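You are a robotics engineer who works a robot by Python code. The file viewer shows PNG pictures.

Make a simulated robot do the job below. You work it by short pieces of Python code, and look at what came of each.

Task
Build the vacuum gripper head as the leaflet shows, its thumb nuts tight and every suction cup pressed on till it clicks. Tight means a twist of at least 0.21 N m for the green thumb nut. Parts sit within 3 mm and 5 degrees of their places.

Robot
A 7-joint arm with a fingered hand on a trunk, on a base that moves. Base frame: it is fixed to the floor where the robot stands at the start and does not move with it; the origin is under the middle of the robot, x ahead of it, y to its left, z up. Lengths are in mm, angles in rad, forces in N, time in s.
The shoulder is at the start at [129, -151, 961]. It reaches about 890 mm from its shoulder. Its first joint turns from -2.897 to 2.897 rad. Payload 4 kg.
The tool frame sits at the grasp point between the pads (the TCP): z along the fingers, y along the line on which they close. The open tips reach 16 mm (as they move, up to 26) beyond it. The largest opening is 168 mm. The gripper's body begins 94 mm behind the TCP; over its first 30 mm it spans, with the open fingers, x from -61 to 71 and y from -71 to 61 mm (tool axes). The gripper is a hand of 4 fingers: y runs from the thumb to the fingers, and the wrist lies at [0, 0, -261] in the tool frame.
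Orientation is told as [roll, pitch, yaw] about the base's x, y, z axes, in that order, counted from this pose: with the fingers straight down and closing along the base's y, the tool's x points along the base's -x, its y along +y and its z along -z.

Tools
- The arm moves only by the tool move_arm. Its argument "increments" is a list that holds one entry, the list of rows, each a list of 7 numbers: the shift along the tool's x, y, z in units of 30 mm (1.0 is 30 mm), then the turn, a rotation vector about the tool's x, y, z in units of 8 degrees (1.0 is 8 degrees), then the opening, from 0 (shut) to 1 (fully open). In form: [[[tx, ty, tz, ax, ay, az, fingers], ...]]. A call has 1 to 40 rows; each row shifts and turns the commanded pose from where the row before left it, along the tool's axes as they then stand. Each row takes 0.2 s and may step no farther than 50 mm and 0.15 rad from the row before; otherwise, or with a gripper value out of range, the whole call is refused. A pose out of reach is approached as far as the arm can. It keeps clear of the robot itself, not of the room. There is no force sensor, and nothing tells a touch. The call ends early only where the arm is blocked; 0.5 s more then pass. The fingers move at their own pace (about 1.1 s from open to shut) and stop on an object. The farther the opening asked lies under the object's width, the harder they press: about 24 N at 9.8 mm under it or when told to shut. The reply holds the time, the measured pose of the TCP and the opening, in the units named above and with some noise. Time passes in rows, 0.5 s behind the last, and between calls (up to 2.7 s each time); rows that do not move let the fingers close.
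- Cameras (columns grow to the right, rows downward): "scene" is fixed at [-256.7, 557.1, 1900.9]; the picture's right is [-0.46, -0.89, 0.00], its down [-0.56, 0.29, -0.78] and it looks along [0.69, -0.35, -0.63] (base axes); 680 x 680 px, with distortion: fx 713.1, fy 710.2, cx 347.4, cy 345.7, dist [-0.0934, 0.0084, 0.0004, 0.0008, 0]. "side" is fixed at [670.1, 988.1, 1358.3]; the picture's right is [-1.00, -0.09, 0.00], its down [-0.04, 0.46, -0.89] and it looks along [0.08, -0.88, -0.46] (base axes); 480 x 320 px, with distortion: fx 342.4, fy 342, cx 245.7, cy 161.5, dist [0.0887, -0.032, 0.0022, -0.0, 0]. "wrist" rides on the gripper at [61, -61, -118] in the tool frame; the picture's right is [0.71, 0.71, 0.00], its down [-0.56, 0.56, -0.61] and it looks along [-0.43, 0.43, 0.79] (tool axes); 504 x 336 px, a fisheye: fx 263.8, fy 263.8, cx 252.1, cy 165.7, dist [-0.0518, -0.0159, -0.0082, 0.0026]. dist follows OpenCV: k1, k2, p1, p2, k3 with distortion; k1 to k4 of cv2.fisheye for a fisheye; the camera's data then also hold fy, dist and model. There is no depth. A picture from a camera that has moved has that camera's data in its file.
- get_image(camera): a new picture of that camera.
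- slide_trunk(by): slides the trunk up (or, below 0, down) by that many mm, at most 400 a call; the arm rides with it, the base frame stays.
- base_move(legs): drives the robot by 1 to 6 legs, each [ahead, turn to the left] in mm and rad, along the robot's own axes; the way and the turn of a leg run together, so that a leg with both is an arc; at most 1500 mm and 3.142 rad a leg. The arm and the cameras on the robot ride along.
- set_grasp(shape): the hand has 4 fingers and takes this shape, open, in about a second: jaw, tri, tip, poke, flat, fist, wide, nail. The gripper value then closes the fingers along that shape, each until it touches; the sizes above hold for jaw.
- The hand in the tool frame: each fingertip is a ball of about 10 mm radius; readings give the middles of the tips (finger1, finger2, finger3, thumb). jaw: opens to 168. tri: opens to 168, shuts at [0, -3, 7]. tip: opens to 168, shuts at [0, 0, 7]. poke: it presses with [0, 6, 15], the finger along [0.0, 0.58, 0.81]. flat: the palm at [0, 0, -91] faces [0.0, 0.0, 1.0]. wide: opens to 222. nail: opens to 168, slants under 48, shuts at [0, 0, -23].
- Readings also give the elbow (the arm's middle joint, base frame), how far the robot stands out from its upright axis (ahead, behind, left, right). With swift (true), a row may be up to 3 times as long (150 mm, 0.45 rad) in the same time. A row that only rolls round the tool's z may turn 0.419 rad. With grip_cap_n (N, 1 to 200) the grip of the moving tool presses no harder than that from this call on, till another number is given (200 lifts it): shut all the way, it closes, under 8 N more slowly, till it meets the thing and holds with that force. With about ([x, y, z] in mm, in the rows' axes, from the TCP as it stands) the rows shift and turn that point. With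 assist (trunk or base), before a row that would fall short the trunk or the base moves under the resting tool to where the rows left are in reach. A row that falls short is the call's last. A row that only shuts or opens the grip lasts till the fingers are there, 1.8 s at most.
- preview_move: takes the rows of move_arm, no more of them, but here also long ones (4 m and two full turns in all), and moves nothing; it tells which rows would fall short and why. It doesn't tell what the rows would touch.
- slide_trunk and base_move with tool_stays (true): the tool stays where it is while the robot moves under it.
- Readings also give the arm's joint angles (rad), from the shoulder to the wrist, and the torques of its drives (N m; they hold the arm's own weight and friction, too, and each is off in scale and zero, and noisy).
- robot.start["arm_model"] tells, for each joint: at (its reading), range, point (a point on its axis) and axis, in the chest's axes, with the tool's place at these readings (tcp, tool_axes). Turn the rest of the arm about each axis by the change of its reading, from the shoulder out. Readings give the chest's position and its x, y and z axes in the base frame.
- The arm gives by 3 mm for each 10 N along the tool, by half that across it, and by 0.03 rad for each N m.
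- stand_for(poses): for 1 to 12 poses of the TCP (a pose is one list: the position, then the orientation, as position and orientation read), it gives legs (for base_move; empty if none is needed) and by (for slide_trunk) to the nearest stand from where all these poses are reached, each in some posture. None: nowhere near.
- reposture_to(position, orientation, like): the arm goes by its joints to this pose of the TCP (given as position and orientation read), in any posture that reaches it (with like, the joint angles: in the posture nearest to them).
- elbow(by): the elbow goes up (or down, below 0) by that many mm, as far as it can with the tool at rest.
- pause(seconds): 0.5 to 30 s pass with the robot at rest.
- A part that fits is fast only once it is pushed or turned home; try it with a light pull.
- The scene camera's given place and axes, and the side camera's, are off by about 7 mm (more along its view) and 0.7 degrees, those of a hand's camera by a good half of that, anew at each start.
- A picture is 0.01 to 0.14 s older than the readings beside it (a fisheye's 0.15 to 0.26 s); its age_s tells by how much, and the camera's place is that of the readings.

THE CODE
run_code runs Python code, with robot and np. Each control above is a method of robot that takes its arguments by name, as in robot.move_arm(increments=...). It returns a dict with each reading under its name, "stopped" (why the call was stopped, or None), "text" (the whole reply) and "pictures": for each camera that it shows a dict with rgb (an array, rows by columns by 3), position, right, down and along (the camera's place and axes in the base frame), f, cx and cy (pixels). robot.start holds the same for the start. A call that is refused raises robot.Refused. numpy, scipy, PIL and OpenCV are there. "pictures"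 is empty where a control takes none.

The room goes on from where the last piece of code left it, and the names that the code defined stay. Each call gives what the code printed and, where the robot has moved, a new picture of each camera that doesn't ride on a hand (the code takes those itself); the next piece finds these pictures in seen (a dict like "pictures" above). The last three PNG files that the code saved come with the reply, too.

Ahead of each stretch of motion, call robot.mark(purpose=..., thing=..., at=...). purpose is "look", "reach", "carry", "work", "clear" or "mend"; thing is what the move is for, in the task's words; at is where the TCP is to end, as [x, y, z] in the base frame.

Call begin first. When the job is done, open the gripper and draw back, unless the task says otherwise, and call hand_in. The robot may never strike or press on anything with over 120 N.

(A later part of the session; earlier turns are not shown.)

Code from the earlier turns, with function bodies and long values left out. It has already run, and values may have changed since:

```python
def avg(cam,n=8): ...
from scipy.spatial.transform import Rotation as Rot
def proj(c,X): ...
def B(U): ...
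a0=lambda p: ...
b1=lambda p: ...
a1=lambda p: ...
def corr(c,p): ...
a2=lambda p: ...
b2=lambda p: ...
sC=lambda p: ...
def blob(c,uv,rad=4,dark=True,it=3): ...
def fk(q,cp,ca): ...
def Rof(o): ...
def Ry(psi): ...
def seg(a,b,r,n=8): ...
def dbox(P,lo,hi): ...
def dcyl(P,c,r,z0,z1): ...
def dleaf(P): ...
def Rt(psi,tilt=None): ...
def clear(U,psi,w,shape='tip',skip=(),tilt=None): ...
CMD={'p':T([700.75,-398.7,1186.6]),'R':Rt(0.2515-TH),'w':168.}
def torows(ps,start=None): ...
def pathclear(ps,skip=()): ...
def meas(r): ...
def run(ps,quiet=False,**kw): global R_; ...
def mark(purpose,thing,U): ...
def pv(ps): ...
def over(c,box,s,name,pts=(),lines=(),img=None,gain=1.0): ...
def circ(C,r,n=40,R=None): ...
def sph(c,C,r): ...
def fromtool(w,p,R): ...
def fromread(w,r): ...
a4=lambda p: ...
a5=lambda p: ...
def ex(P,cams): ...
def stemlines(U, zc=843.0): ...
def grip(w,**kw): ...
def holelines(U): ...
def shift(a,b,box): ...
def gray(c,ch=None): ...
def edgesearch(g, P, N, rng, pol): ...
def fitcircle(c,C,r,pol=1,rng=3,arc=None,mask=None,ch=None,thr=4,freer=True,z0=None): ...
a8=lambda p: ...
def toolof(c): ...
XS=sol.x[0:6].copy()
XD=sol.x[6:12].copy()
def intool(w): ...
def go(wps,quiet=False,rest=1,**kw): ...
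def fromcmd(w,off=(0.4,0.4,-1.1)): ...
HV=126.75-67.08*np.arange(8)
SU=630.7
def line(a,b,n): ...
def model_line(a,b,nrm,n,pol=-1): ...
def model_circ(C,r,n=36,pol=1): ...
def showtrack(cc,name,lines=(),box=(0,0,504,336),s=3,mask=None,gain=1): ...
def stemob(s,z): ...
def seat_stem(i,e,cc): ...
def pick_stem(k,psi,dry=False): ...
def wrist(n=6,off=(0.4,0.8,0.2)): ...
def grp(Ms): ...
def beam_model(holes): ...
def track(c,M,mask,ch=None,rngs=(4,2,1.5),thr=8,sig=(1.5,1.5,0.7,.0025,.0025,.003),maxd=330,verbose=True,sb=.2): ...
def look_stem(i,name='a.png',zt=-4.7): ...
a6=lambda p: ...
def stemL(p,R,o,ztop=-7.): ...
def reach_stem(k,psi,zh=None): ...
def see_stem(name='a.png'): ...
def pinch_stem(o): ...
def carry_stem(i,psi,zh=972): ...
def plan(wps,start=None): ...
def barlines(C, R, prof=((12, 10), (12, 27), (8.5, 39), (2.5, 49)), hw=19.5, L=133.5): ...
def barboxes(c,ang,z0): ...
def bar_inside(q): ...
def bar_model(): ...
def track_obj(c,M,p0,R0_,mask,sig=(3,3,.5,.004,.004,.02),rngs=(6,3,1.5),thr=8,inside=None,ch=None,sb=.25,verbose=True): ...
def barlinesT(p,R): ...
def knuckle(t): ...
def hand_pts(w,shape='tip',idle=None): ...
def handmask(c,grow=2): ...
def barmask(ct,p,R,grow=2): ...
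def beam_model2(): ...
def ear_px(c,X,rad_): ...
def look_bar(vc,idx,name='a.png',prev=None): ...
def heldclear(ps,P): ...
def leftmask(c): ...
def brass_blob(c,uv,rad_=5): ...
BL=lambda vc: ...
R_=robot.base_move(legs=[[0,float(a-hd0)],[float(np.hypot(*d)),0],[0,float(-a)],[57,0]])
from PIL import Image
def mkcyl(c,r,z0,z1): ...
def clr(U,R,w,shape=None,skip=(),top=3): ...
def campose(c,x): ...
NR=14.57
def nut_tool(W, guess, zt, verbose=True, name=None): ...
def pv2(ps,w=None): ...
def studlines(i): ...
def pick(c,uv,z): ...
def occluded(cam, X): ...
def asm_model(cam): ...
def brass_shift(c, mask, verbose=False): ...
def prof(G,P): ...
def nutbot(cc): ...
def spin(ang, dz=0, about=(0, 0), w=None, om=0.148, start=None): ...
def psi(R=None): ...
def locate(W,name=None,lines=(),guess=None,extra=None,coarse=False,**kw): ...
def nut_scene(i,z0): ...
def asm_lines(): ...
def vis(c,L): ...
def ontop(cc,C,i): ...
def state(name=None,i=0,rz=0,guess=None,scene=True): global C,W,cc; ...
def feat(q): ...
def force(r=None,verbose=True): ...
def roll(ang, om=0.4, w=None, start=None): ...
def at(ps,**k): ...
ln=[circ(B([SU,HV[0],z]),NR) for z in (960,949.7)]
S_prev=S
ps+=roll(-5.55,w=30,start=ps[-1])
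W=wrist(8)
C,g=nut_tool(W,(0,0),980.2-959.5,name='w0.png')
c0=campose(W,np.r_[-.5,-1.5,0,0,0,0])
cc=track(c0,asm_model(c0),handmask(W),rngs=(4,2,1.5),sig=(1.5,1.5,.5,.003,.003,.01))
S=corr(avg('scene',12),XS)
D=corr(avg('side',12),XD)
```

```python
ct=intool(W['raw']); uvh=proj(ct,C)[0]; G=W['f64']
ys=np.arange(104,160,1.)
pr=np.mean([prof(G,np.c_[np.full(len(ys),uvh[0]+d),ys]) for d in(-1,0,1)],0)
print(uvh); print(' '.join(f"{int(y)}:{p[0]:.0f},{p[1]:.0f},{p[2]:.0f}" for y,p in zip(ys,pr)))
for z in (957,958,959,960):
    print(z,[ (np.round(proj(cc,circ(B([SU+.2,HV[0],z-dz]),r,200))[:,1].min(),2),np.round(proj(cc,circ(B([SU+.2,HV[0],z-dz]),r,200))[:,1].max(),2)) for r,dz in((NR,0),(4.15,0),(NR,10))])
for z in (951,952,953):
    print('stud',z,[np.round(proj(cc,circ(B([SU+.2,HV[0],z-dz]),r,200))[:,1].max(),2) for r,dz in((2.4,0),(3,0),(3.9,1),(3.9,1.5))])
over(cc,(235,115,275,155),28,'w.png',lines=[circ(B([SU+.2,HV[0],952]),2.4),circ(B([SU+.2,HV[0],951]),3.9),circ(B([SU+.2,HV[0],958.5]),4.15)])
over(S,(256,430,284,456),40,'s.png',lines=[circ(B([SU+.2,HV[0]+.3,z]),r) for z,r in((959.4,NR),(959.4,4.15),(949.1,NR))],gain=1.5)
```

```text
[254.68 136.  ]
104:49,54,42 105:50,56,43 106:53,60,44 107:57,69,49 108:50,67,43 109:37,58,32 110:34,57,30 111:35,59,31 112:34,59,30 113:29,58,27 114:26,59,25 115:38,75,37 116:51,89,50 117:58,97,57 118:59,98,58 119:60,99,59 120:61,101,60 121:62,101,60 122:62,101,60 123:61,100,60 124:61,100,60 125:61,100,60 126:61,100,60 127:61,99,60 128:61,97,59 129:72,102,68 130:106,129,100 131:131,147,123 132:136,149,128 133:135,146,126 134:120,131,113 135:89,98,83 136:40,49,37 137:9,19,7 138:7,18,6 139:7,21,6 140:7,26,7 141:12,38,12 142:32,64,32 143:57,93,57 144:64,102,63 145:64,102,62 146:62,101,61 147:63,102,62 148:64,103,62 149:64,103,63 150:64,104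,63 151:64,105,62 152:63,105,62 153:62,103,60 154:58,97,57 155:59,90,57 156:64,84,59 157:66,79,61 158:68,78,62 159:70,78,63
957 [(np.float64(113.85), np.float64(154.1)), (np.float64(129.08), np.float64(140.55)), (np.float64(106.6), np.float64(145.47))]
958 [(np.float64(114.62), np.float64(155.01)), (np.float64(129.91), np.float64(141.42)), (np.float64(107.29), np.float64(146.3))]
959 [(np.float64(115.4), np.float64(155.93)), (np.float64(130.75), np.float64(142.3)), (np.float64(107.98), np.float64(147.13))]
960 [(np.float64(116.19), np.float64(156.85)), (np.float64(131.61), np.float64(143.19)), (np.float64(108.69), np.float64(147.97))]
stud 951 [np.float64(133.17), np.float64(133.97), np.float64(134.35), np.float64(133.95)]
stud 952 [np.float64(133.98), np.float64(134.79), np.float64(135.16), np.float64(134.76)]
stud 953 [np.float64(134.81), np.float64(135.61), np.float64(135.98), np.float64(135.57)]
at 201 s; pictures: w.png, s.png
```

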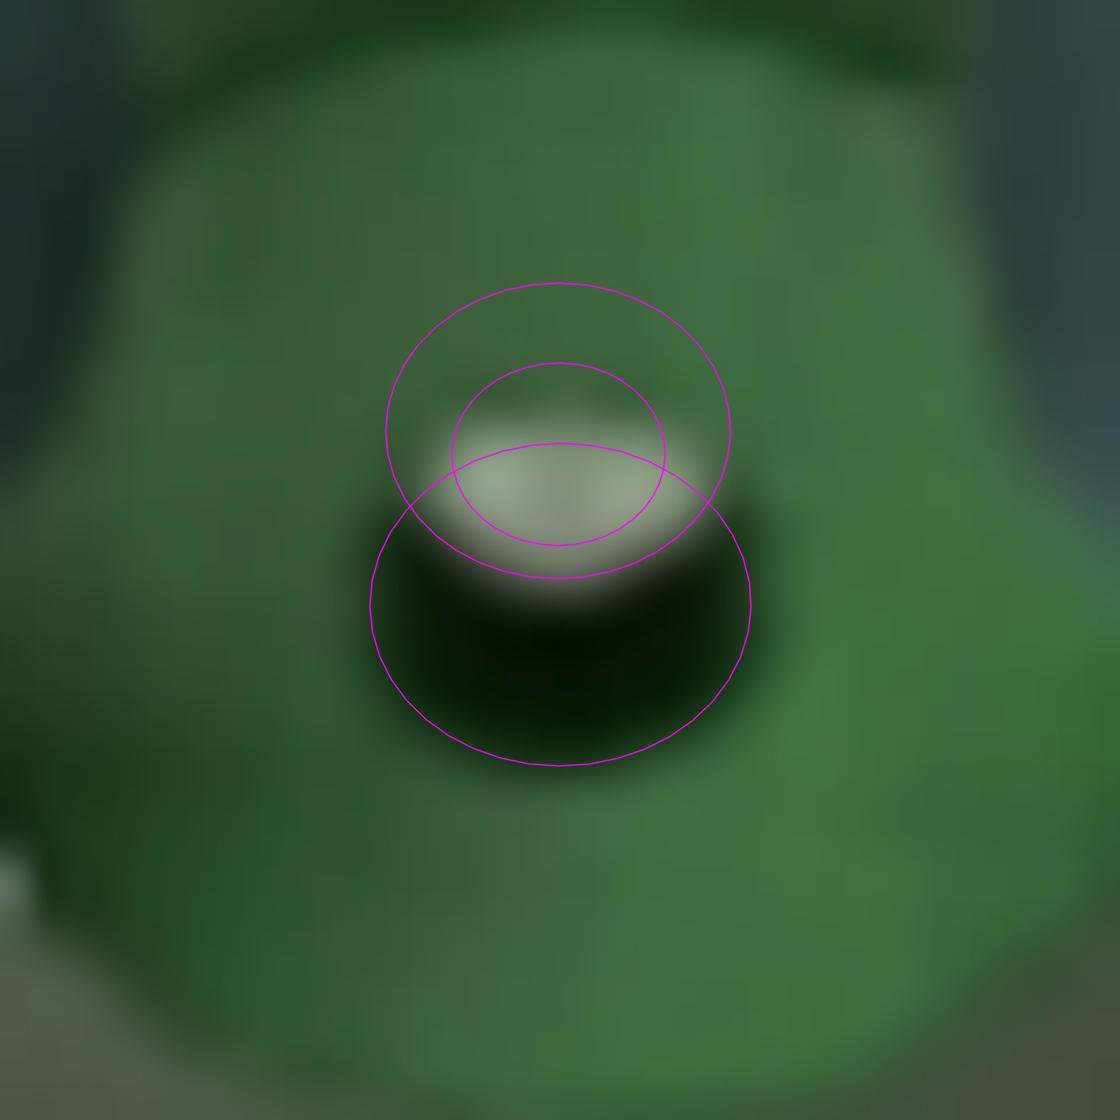

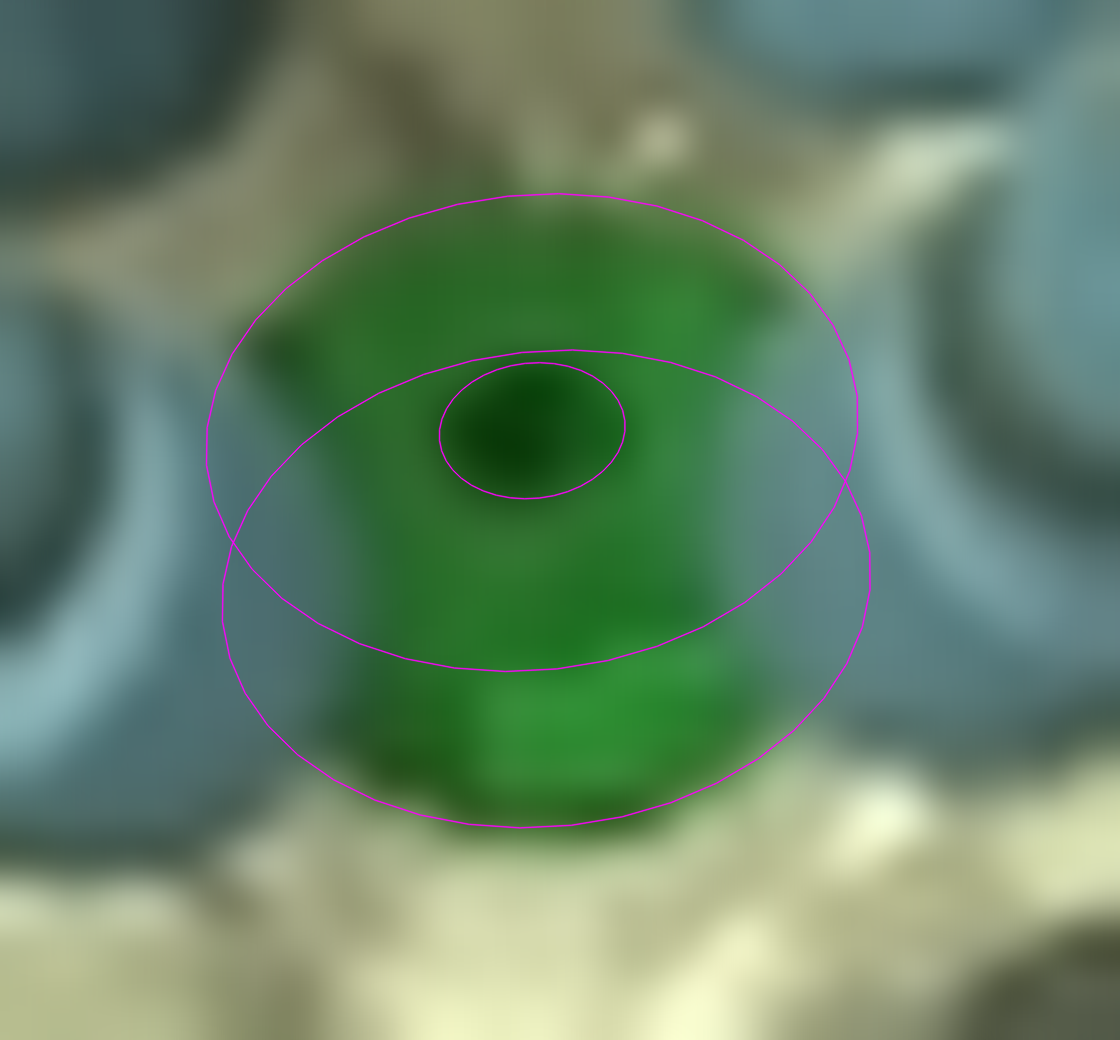

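```python
def after(i,name=None,dz=5):
    global W,cc
    F,M=force()
    W=wrist(8); c0=campose(W,np.r_[-.7,-1.2,dz,0,0,0]); cc=track(c0,asm_model(c0),handmask(W),rngs=(4,2,1.5),sig=(1.5,1.5,1.5,.003,.003,.02),verbose=False)
    if name: showtrack(cc,name,lines=vis(cc,asm_lines()))
    print('hand-stud',cc['U']-[SU,HV[i],0],'n',len(cc['idx']),'z by force',round(CMD['p'][2]-F[2]*.3,1),'z read',round(meas(R_)[0][2],1))
ps=at([],w=7,xy=(631.6,127.3)); at(ps); at(ps,z=975); at(ps,z=970); ps+=roll(5.6,start=ps[-1]); at(ps)
run(ps); after(0,'w.png')
```

```text
t=206.4 rows=20 cmd=[631.6 127.3 970. ] err=[-2.33 -0.89  5.6 ] rot=[ 0.35 -9.21 -9.6 ] w=9.5 tips=[[10.6, -0.2, 4.8], [0.5, 11.2, 4.5], [-12.1, -0.1, 5.5], [0.3, -10.3, 5.7]] q=[1.559, -2.107, 0.084, 2.059, 0.005, 0.991, 2.796] tq=[-1.0, -0.58, -4.81, -3.11, -0.41, -0.01, 0.03] trunk=4.0
hand exerts F [ -0.9   1.6 -13.4] Mz -0.04 j7 0.03
hand-stud [  1.8    1.27 974.3 ] n 191 z by force 974.0 z read 975.6
at 206 s; pictures: scene, side, w.png
```

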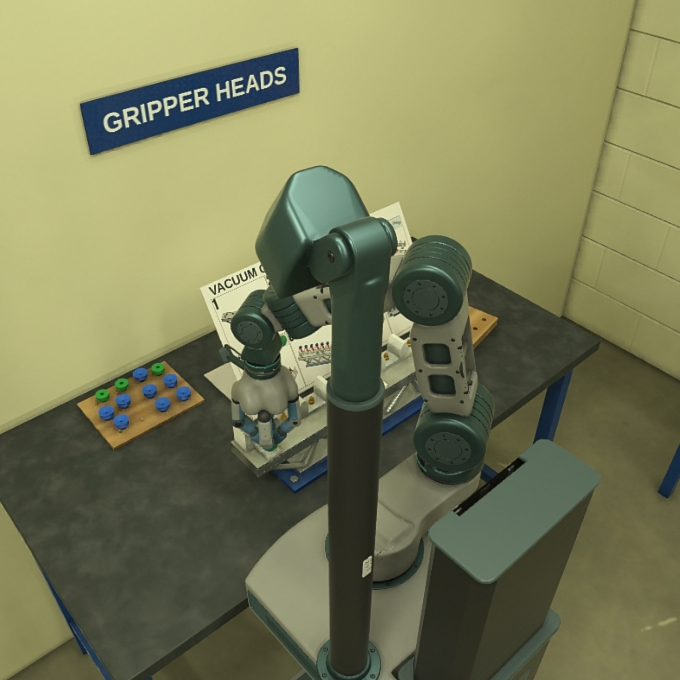

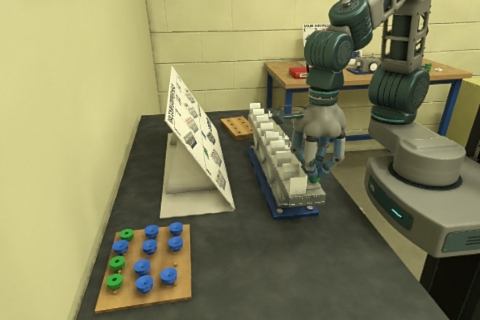

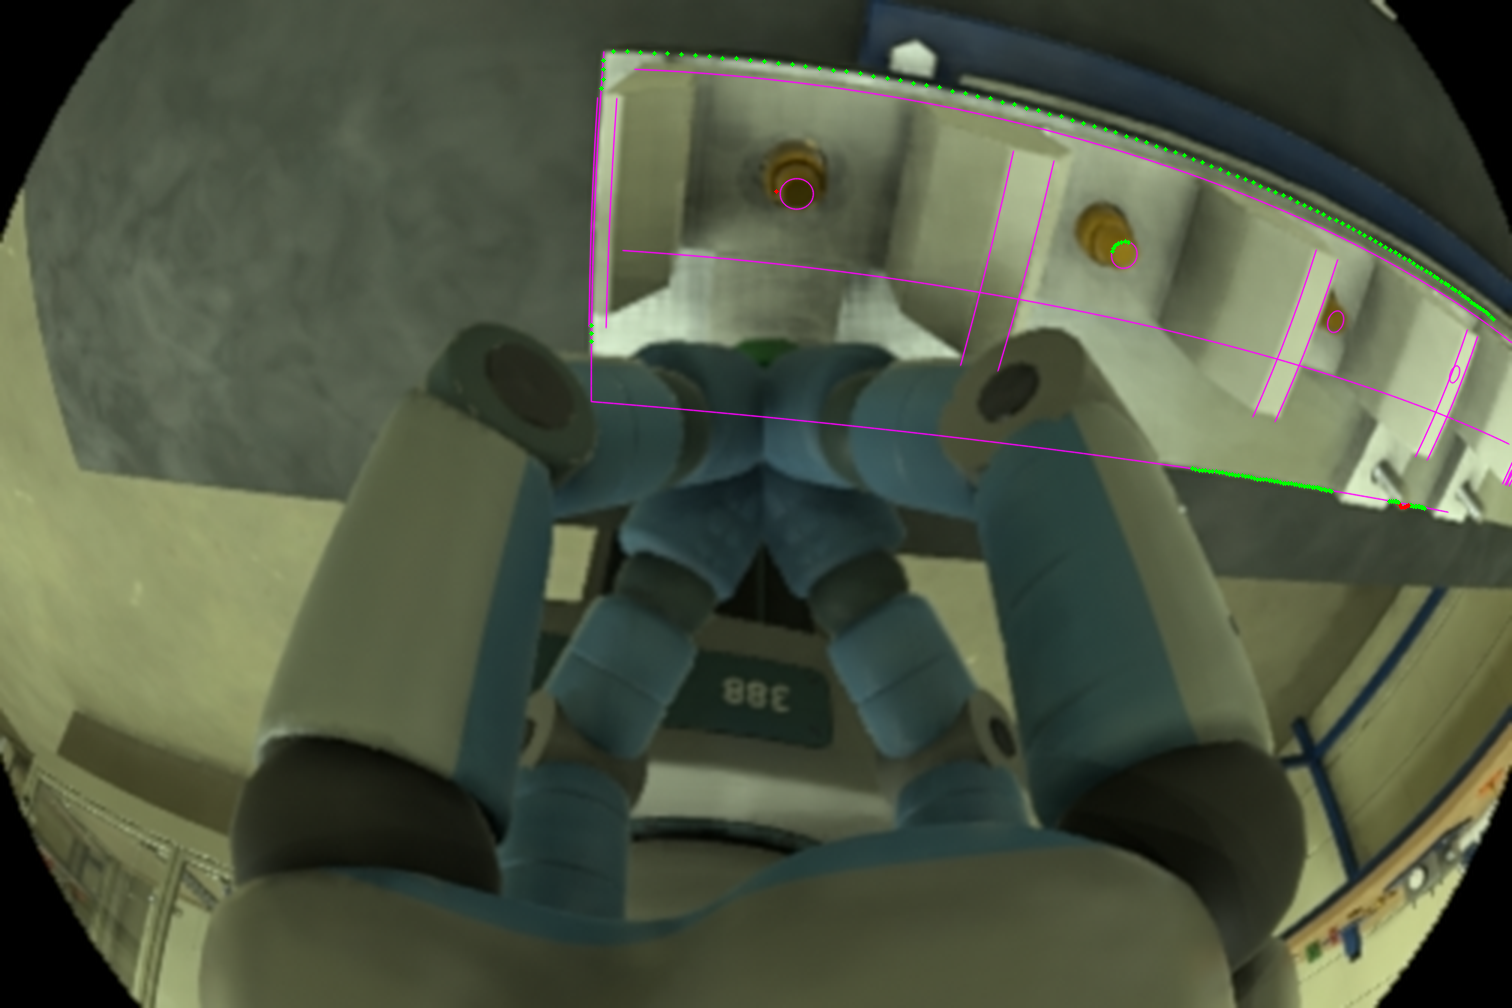

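```python
S1=S; D1=D; S2=corr(avg('scene',16),XS); D2=corr(avg('side',16),XD)
def strip(cs,box,s,name,gain=1.3):
    ims=[np.array(Image.fromarray(np.clip(c['f64']*gain,0,255).astype(np.uint8)).crop(box).resize(((box[2]-box[0])*s,(box[3]-box[1])*s),Image.LANCZOS)) for c in cs]
    im=np.hstack(ims); im[::s*2,::3]=255; Image.fromarray(im).save(name)
strip([S_prev,S1,S2],(257,436,283,458),19,'s.png'); strip([D1,D2],(304,170,324,192),32,'d.png')
for c in (S_prev,S1,S2): print(np.round(c['f64'][446:455,268:271].mean(1)[:,[0,1]]).astype(int).tolist())
for c in (D1,D2): print(np.round(c['f64'][178:189,312:315].mean(1)[:,[0,1]]).astype(int).tolist())
```

```text
[[84, 101], [80, 102], [67, 90], [56, 80], [62, 83], [133, 147], [154, 160], [154, 157], [156, 159]]
[[24, 80], [33, 93], [32, 90], [35, 84], [39, 70], [107, 121], [137, 141], [143, 146], [147, 150]]
[[79, 89], [77, 94], [65, 87], [46, 72], [39, 65], [88, 107], [156, 165], [155, 158], [158, 161]]
[[26, 67], [29, 67], [33, 67], [24, 50], [43, 58], [78, 84], [75, 77], [94, 93], [126, 125], [120, 118], [104, 103]]
[[41, 70], [36, 74], [35, 78], [32, 71], [33, 61], [74, 88], [104, 108], [121, 121], [142, 141], [135, 133], [114, 114]]
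at 206 s; pictures: s.png, d.png
```

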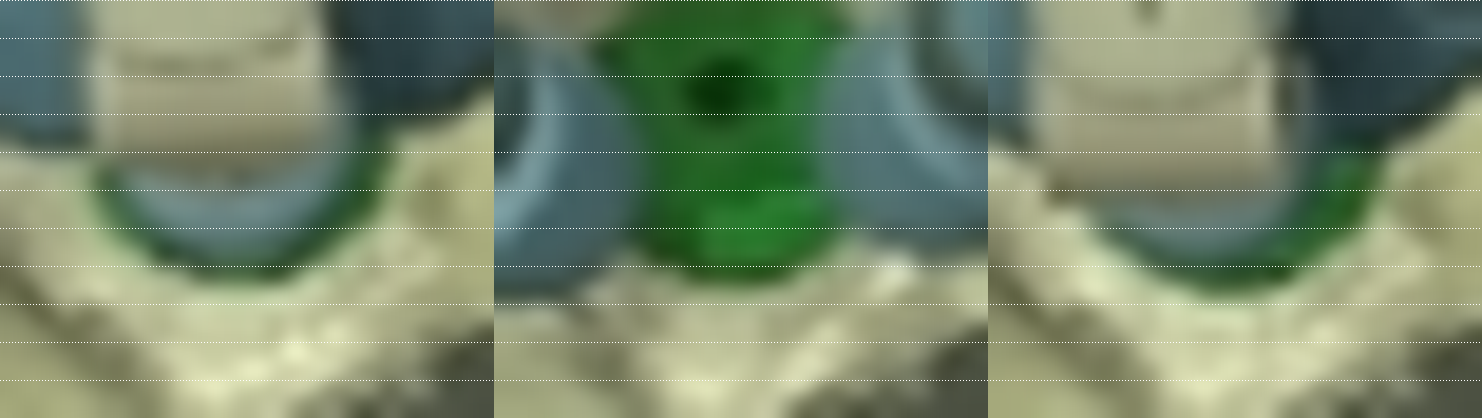

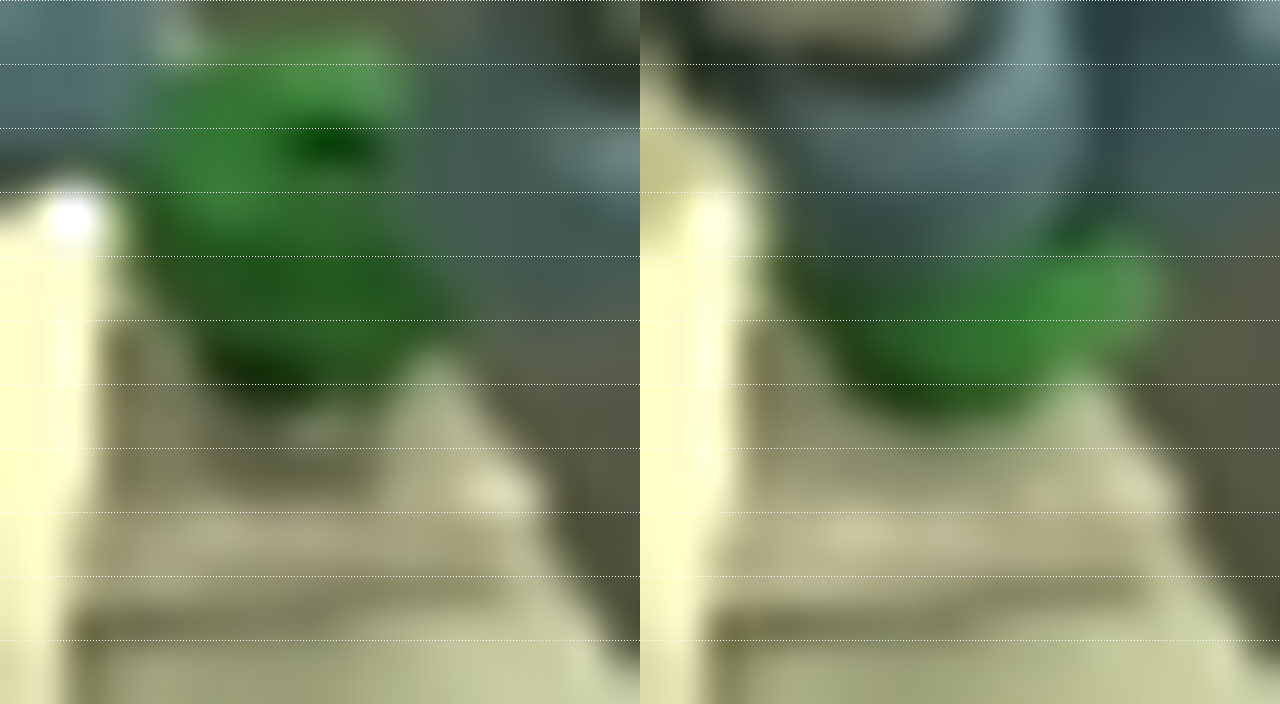

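```python
def cycle(ztop,press=6.0,ang=5.6,xy=None,back=None):
    ps=at([],z=ztop+17.3+3,**({} if xy is None else dict(xy=xy))); ps+=roll(-(ang if back is None else back),start=ps[-1]); at(ps,z=ztop+17.3-1.5); at(ps,z=ztop+17.3-press)
    ps+=roll(ang,start=ps[-1]); at(ps); return ps
def sil(c):
    # sub-pixel row of the nut's lower outline in the scene picture
    r=c['f64'][447:456,268:271].mean(1)[:,0]; lo=r[:5].min(); hi=r[7:].mean(); k=np.argmin(r[:5]); return 447+k+0.5+np.clip((hi-r[k+1:7])/(hi-lo),0,1).sum()
print([round(sil(c),2) for c in (S_prev,S1,S2)])
ps=cycle(957.9,xy=(630.8,126.8)); print(len(ps)); run(ps); after(0)
S3=corr(avg('scene',16),XS); D3=corr(avg('side',16),XD); print(sil(S3))
strip([S_prev,S2,S3],(257,436,283,458),19,'s.png'); strip([D2,D3],(304,170,324,192),32,'d.png')
```

```text
[np.float64(450.89), np.float64(450.95), np.float64(451.21)]
34
t=213.7 rows=34 cmd=[630.8 126.8 969.2] err=[-1.62  0.05  6.2 ] rot=[-3.53 -6.13  2.38] w=6.4 tips=[[13.1, 0.4, 7.1], [0.2, 14.5, 6.2], [-12.0, -0.4, 7.2], [0.2, -15.6, 6.7]] q=[1.553, -2.11, 0.08, 2.061, 0.012, 0.997, 2.786] tq=[-0.9, -0.02, -3.96, -2.63, 0.0, -0.35, -0.01] trunk=4.0
hand exerts F [  1.2   0.5 -16.7] Mz -0.0 j7 -0.01
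hand-stud [  0.51   1.38 975.21] n 183 z by force 974.2 z read 975.4
451.5932862190813
at 214 s; pictures: scene, side, s.png, d.png
```

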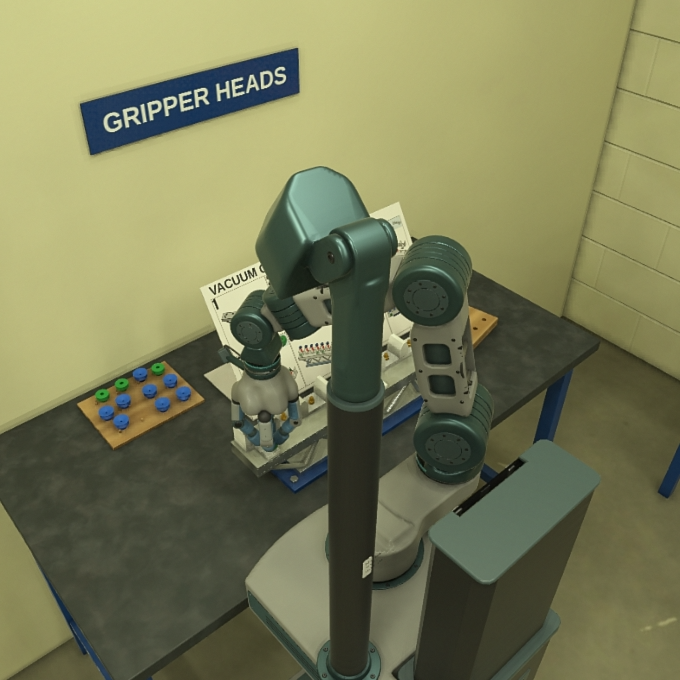

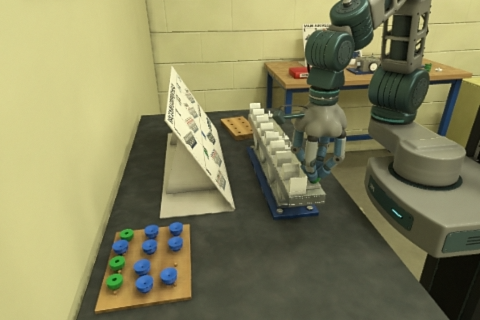

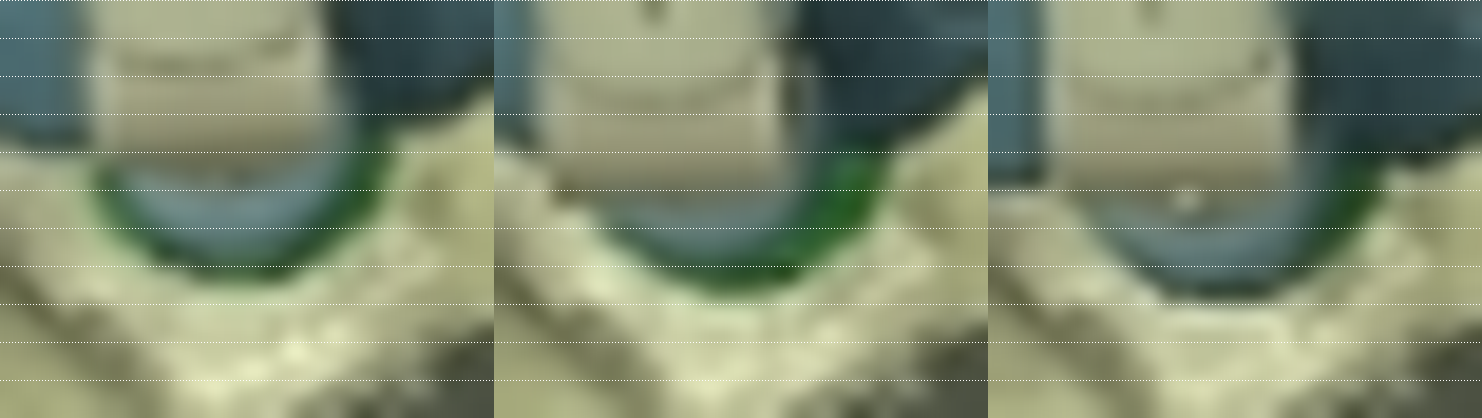

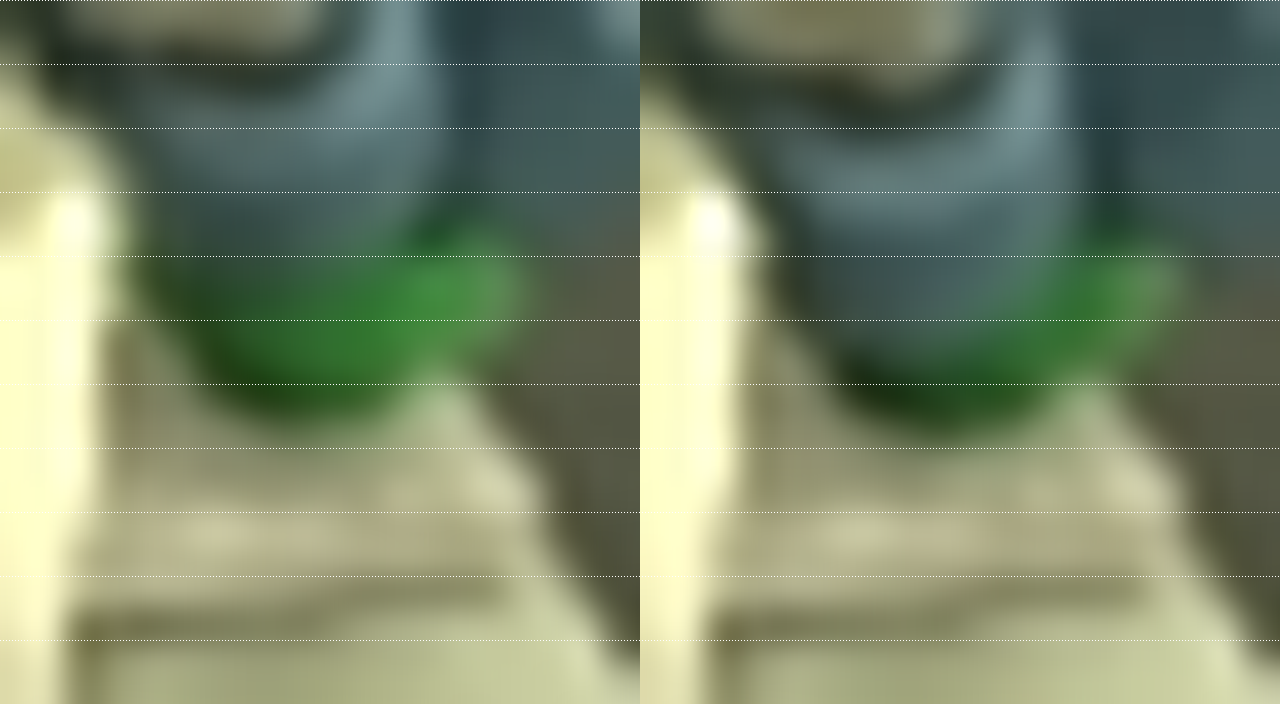

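```python
zt=957.5; HIST=[]
for k in range(3):
    ps=cycle(zt,press=6.5,xy=(630.8,126.0)); run(ps); after(0)
    tz=np.mean([t[2] for t in R_['fingertips']]); print('ball centre',round(cc['U'][2]-tz,2))
    Sk=corr(avg('scene',16),XS); Dk=corr(avg('side',16),XD); HIST.append((Sk,Dk)); print('sil',sil(Sk))
    zt-=0.8
    if R_['joint torques'][6]>0.1: break
strip([S3]+[h[0] for h in HIST],(257,436,283,458),14,'s.png'); strip([D3]+[h[1] for h in HIST],(304,170,324,192),18,'d.png')
```

```text
t=221.0 rows=34 cmd=[630.8 126.  968.3] err=[-1.63  0.43  7.6 ] rot=[-4.6  -9.1   0.39] w=8.0 tips=[[13.1, 0.4, 7.1], [0.2, 14.5, 6.2], [-12.3, -0.3, 5.9], [0.1, -13.6, 7.2]] q=[1.538, -2.098, 0.075, 2.075, 0.017, 0.986, 2.786] tq=[-0.6, -0.41, -4.22, -1.9, -0.38, 0.27, 0.0] trunk=4.0
hand exerts F [ -1.7   0.6 -15.2] Mz -0.01 j7 0.0
hand-stud [  1.72   0.14 973.87] n 189 z by force 972.9 z read 975.9
ball centre 967.27
sil 452.19233887312527
t=228.1 rows=34 cmd=[630.8 126.  967.5] err=[-3.49  0.81  6.9 ] rot=[ 0.34 -2.81  2.38] w=7.3 tips=[[11.3, 0.3, 6.8], [0.5, 12.6, 6.8], [-12.8, -0.5, 6.9], [0.1, -13.6, 7.2]] q=[1.536, -2.089, 0.075, 2.079, 0.002, 0.986, 2.791] tq=[-0.01, 0.35, -4.89, -3.4, 0.58, -0.48, 0.12] trunk=4.0
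hand exerts F [  2.6  -1.  -14. ] Mz -0.131 j7 0.12
hand-stud [ -0.16  -2.97 974.55] n 95 z by force 971.7 z read 974.4
ball centre 967.62
sil 452.48123620309053
at 228 s; pictures: scene, side, s.png, d.png
```

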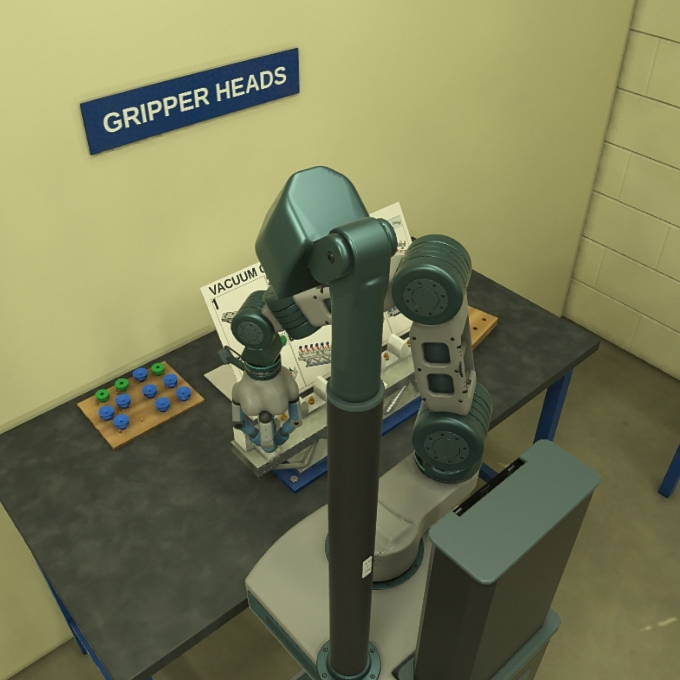

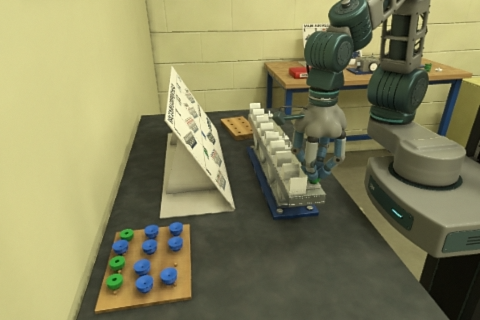

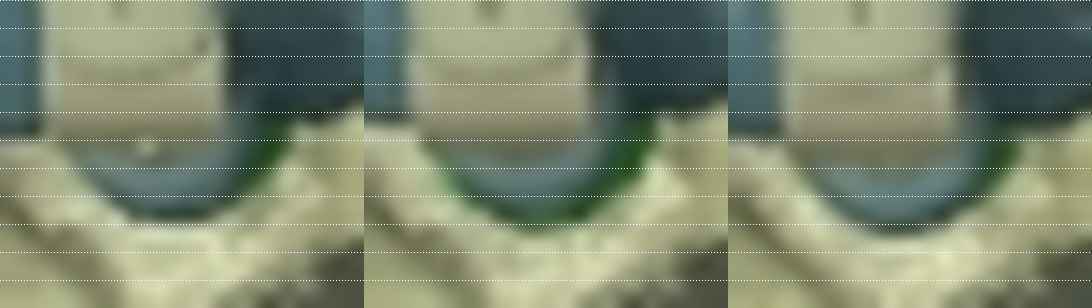

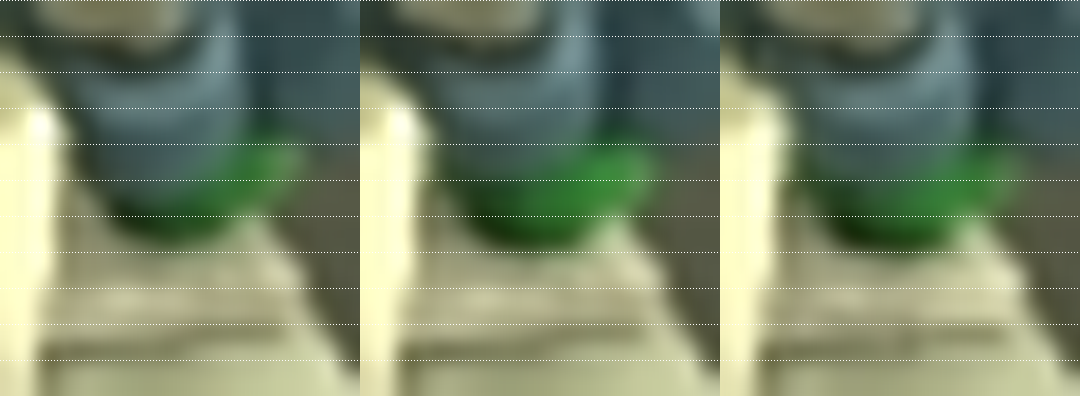

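```python
ps=at([],z=975.5,xy=(631.2,127.0)); ps+=roll(-1.9,start=ps[-1]); at(ps); at(ps)
run(ps); after(0,'w.png',dz=0); print(psi())
Sk=corr(avg('scene',16),XS); Dk=corr(avg('side',16),XD); print(sil(Sk))
ln=[circ(B([SU,HV[0],z]),r) for z,r in ((955.1,NR),(944.8,NR),(936.5,8))]
over(Sk,(245,420,295,465),20,'s.png',lines=ln,gain=1.3)
over(Dk,(295,150,340,195),22,'d.png',lines=ln,gain=1.3)
```

```text
t=230.0 rows=9 cmd=[631.2 127.  975.5] err=[-3.38  0.2  -0.1 ] rot=[ 0.28 -2.22 -1.43] w=7.5 tips=[[13.6, -0.2, 6.7], [0.5, 12.6, 6.8], [-12.8, -0.5, 6.9], [0.1, -13.6, 7.2]] q=[1.278, -1.892, -0.072, 2.234, 0.002, 0.977, 0.955] tq=[-0.24, -0.2, -6.58, -6.44, 0.06, 0.1, 0.04] trunk=4.0
hand exerts F [-0.2 -0.4 -0.5] Mz -0.05 j7 0.04
hand-stud [ -1.72   1.94 974.94] n 57 z by force 975.6 z read 975.4
-109.27831871380981
452.3761345435131
at 230 s; pictures: scene, side, w.png, s.png, d.png
```

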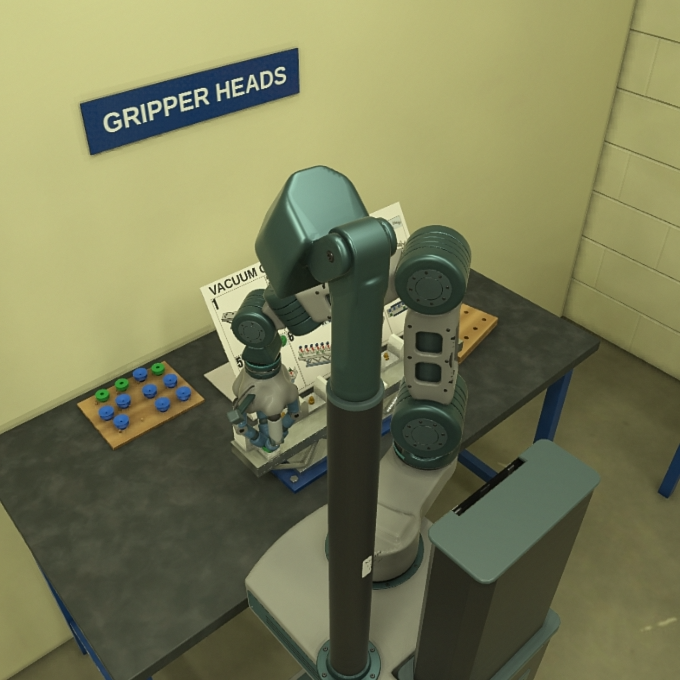

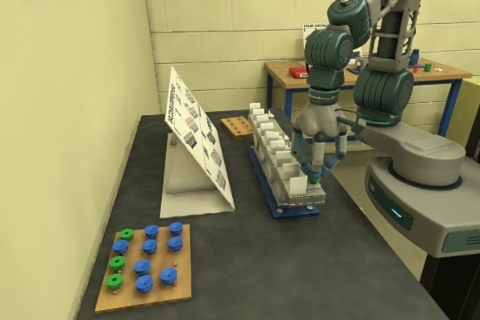

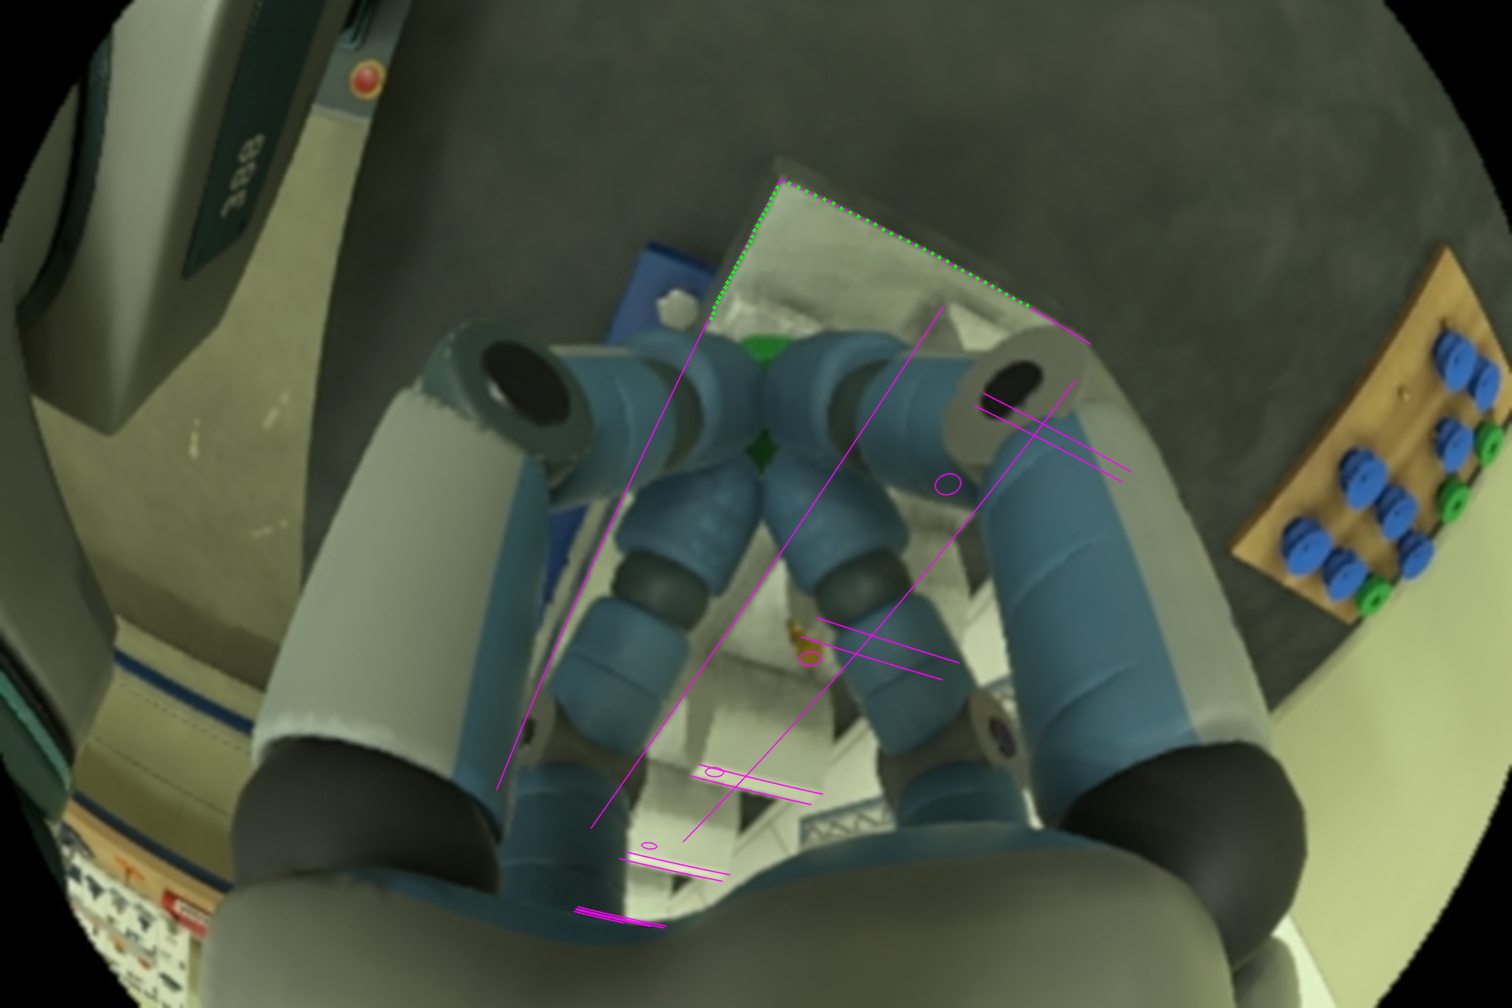

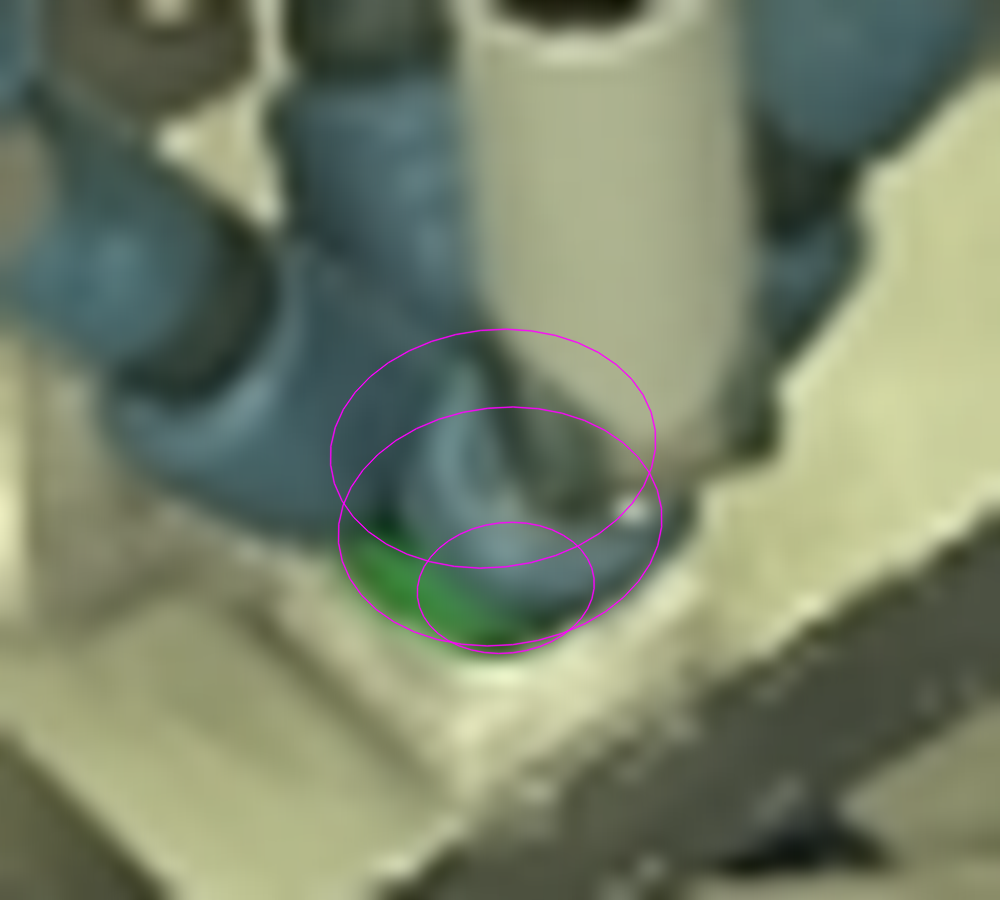

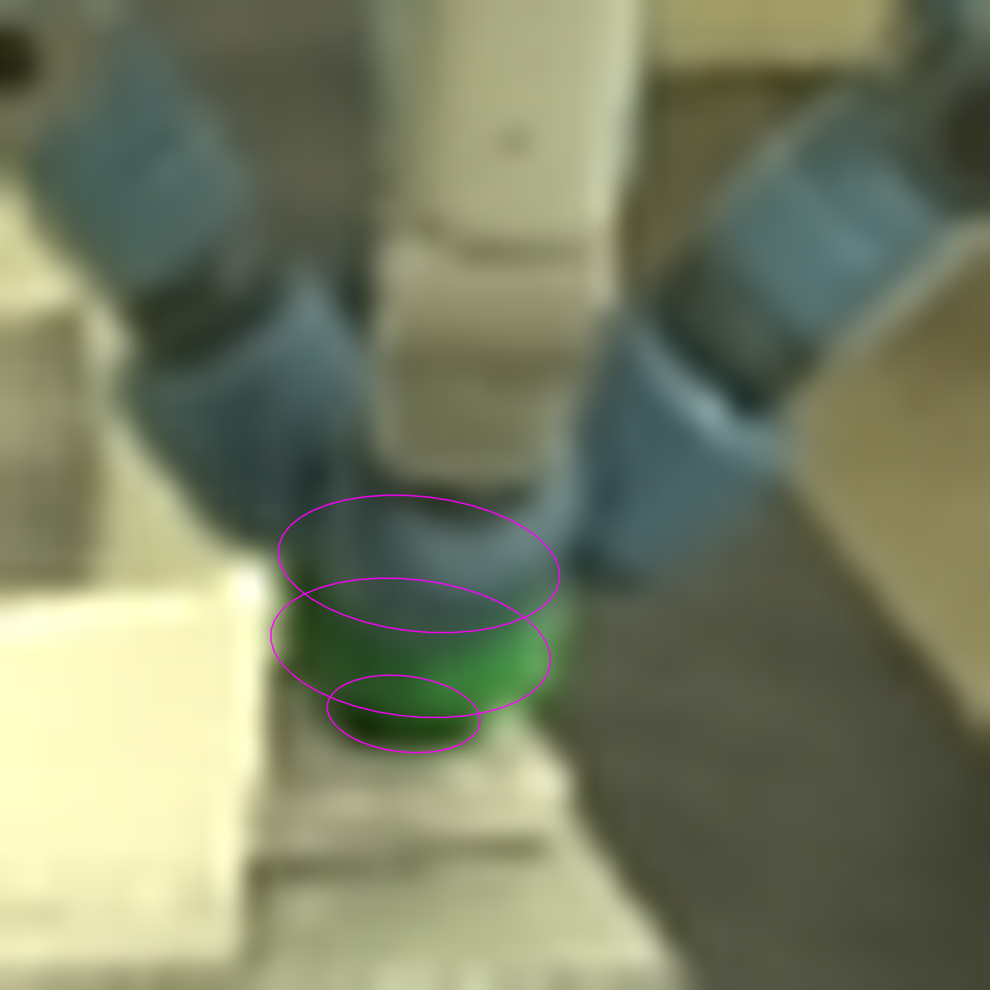

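```python
AX=np.array([-1.1,1.1,0])
ps=at([],z=972.5,xy=(632.1,126.5)); at(ps,z=966); at(ps,z=960); ps+=roll(1.2,om=.25,start=ps[-1]); at(ps)
run(ps); after(0,'w.png',dz=11); print(psi())
```

```text
t=232.5 rows=10 cmd=[632.1 126.5 960. ] err=[-2.25 -0.24 14.3 ] rot=[ 2.23 -6.93 -2.43] w=5.9 tips=[[12.3, 0.2, 6.1], [0.4, 12.7, 5.8], [-10.6, 0.6, 5.3], [0.0, -12.3, 5.9]] q=[1.421, -1.997, 0.017, 2.145, 0.0, 0.972, 2.117] tq=[-0.93, -0.47, 1.24, 1.24, -0.59, -1.07, 0.14] trunk=4.0
hand exerts F [  1.9   4.5 -34.2] Mz -0.15 j7 0.14
hand-stud [  1.44   1.05 972.12] n 96 z by force 970.3 z read 974.3
-178.03325412950858
at 233 s; pictures: scene, side, w.png
```

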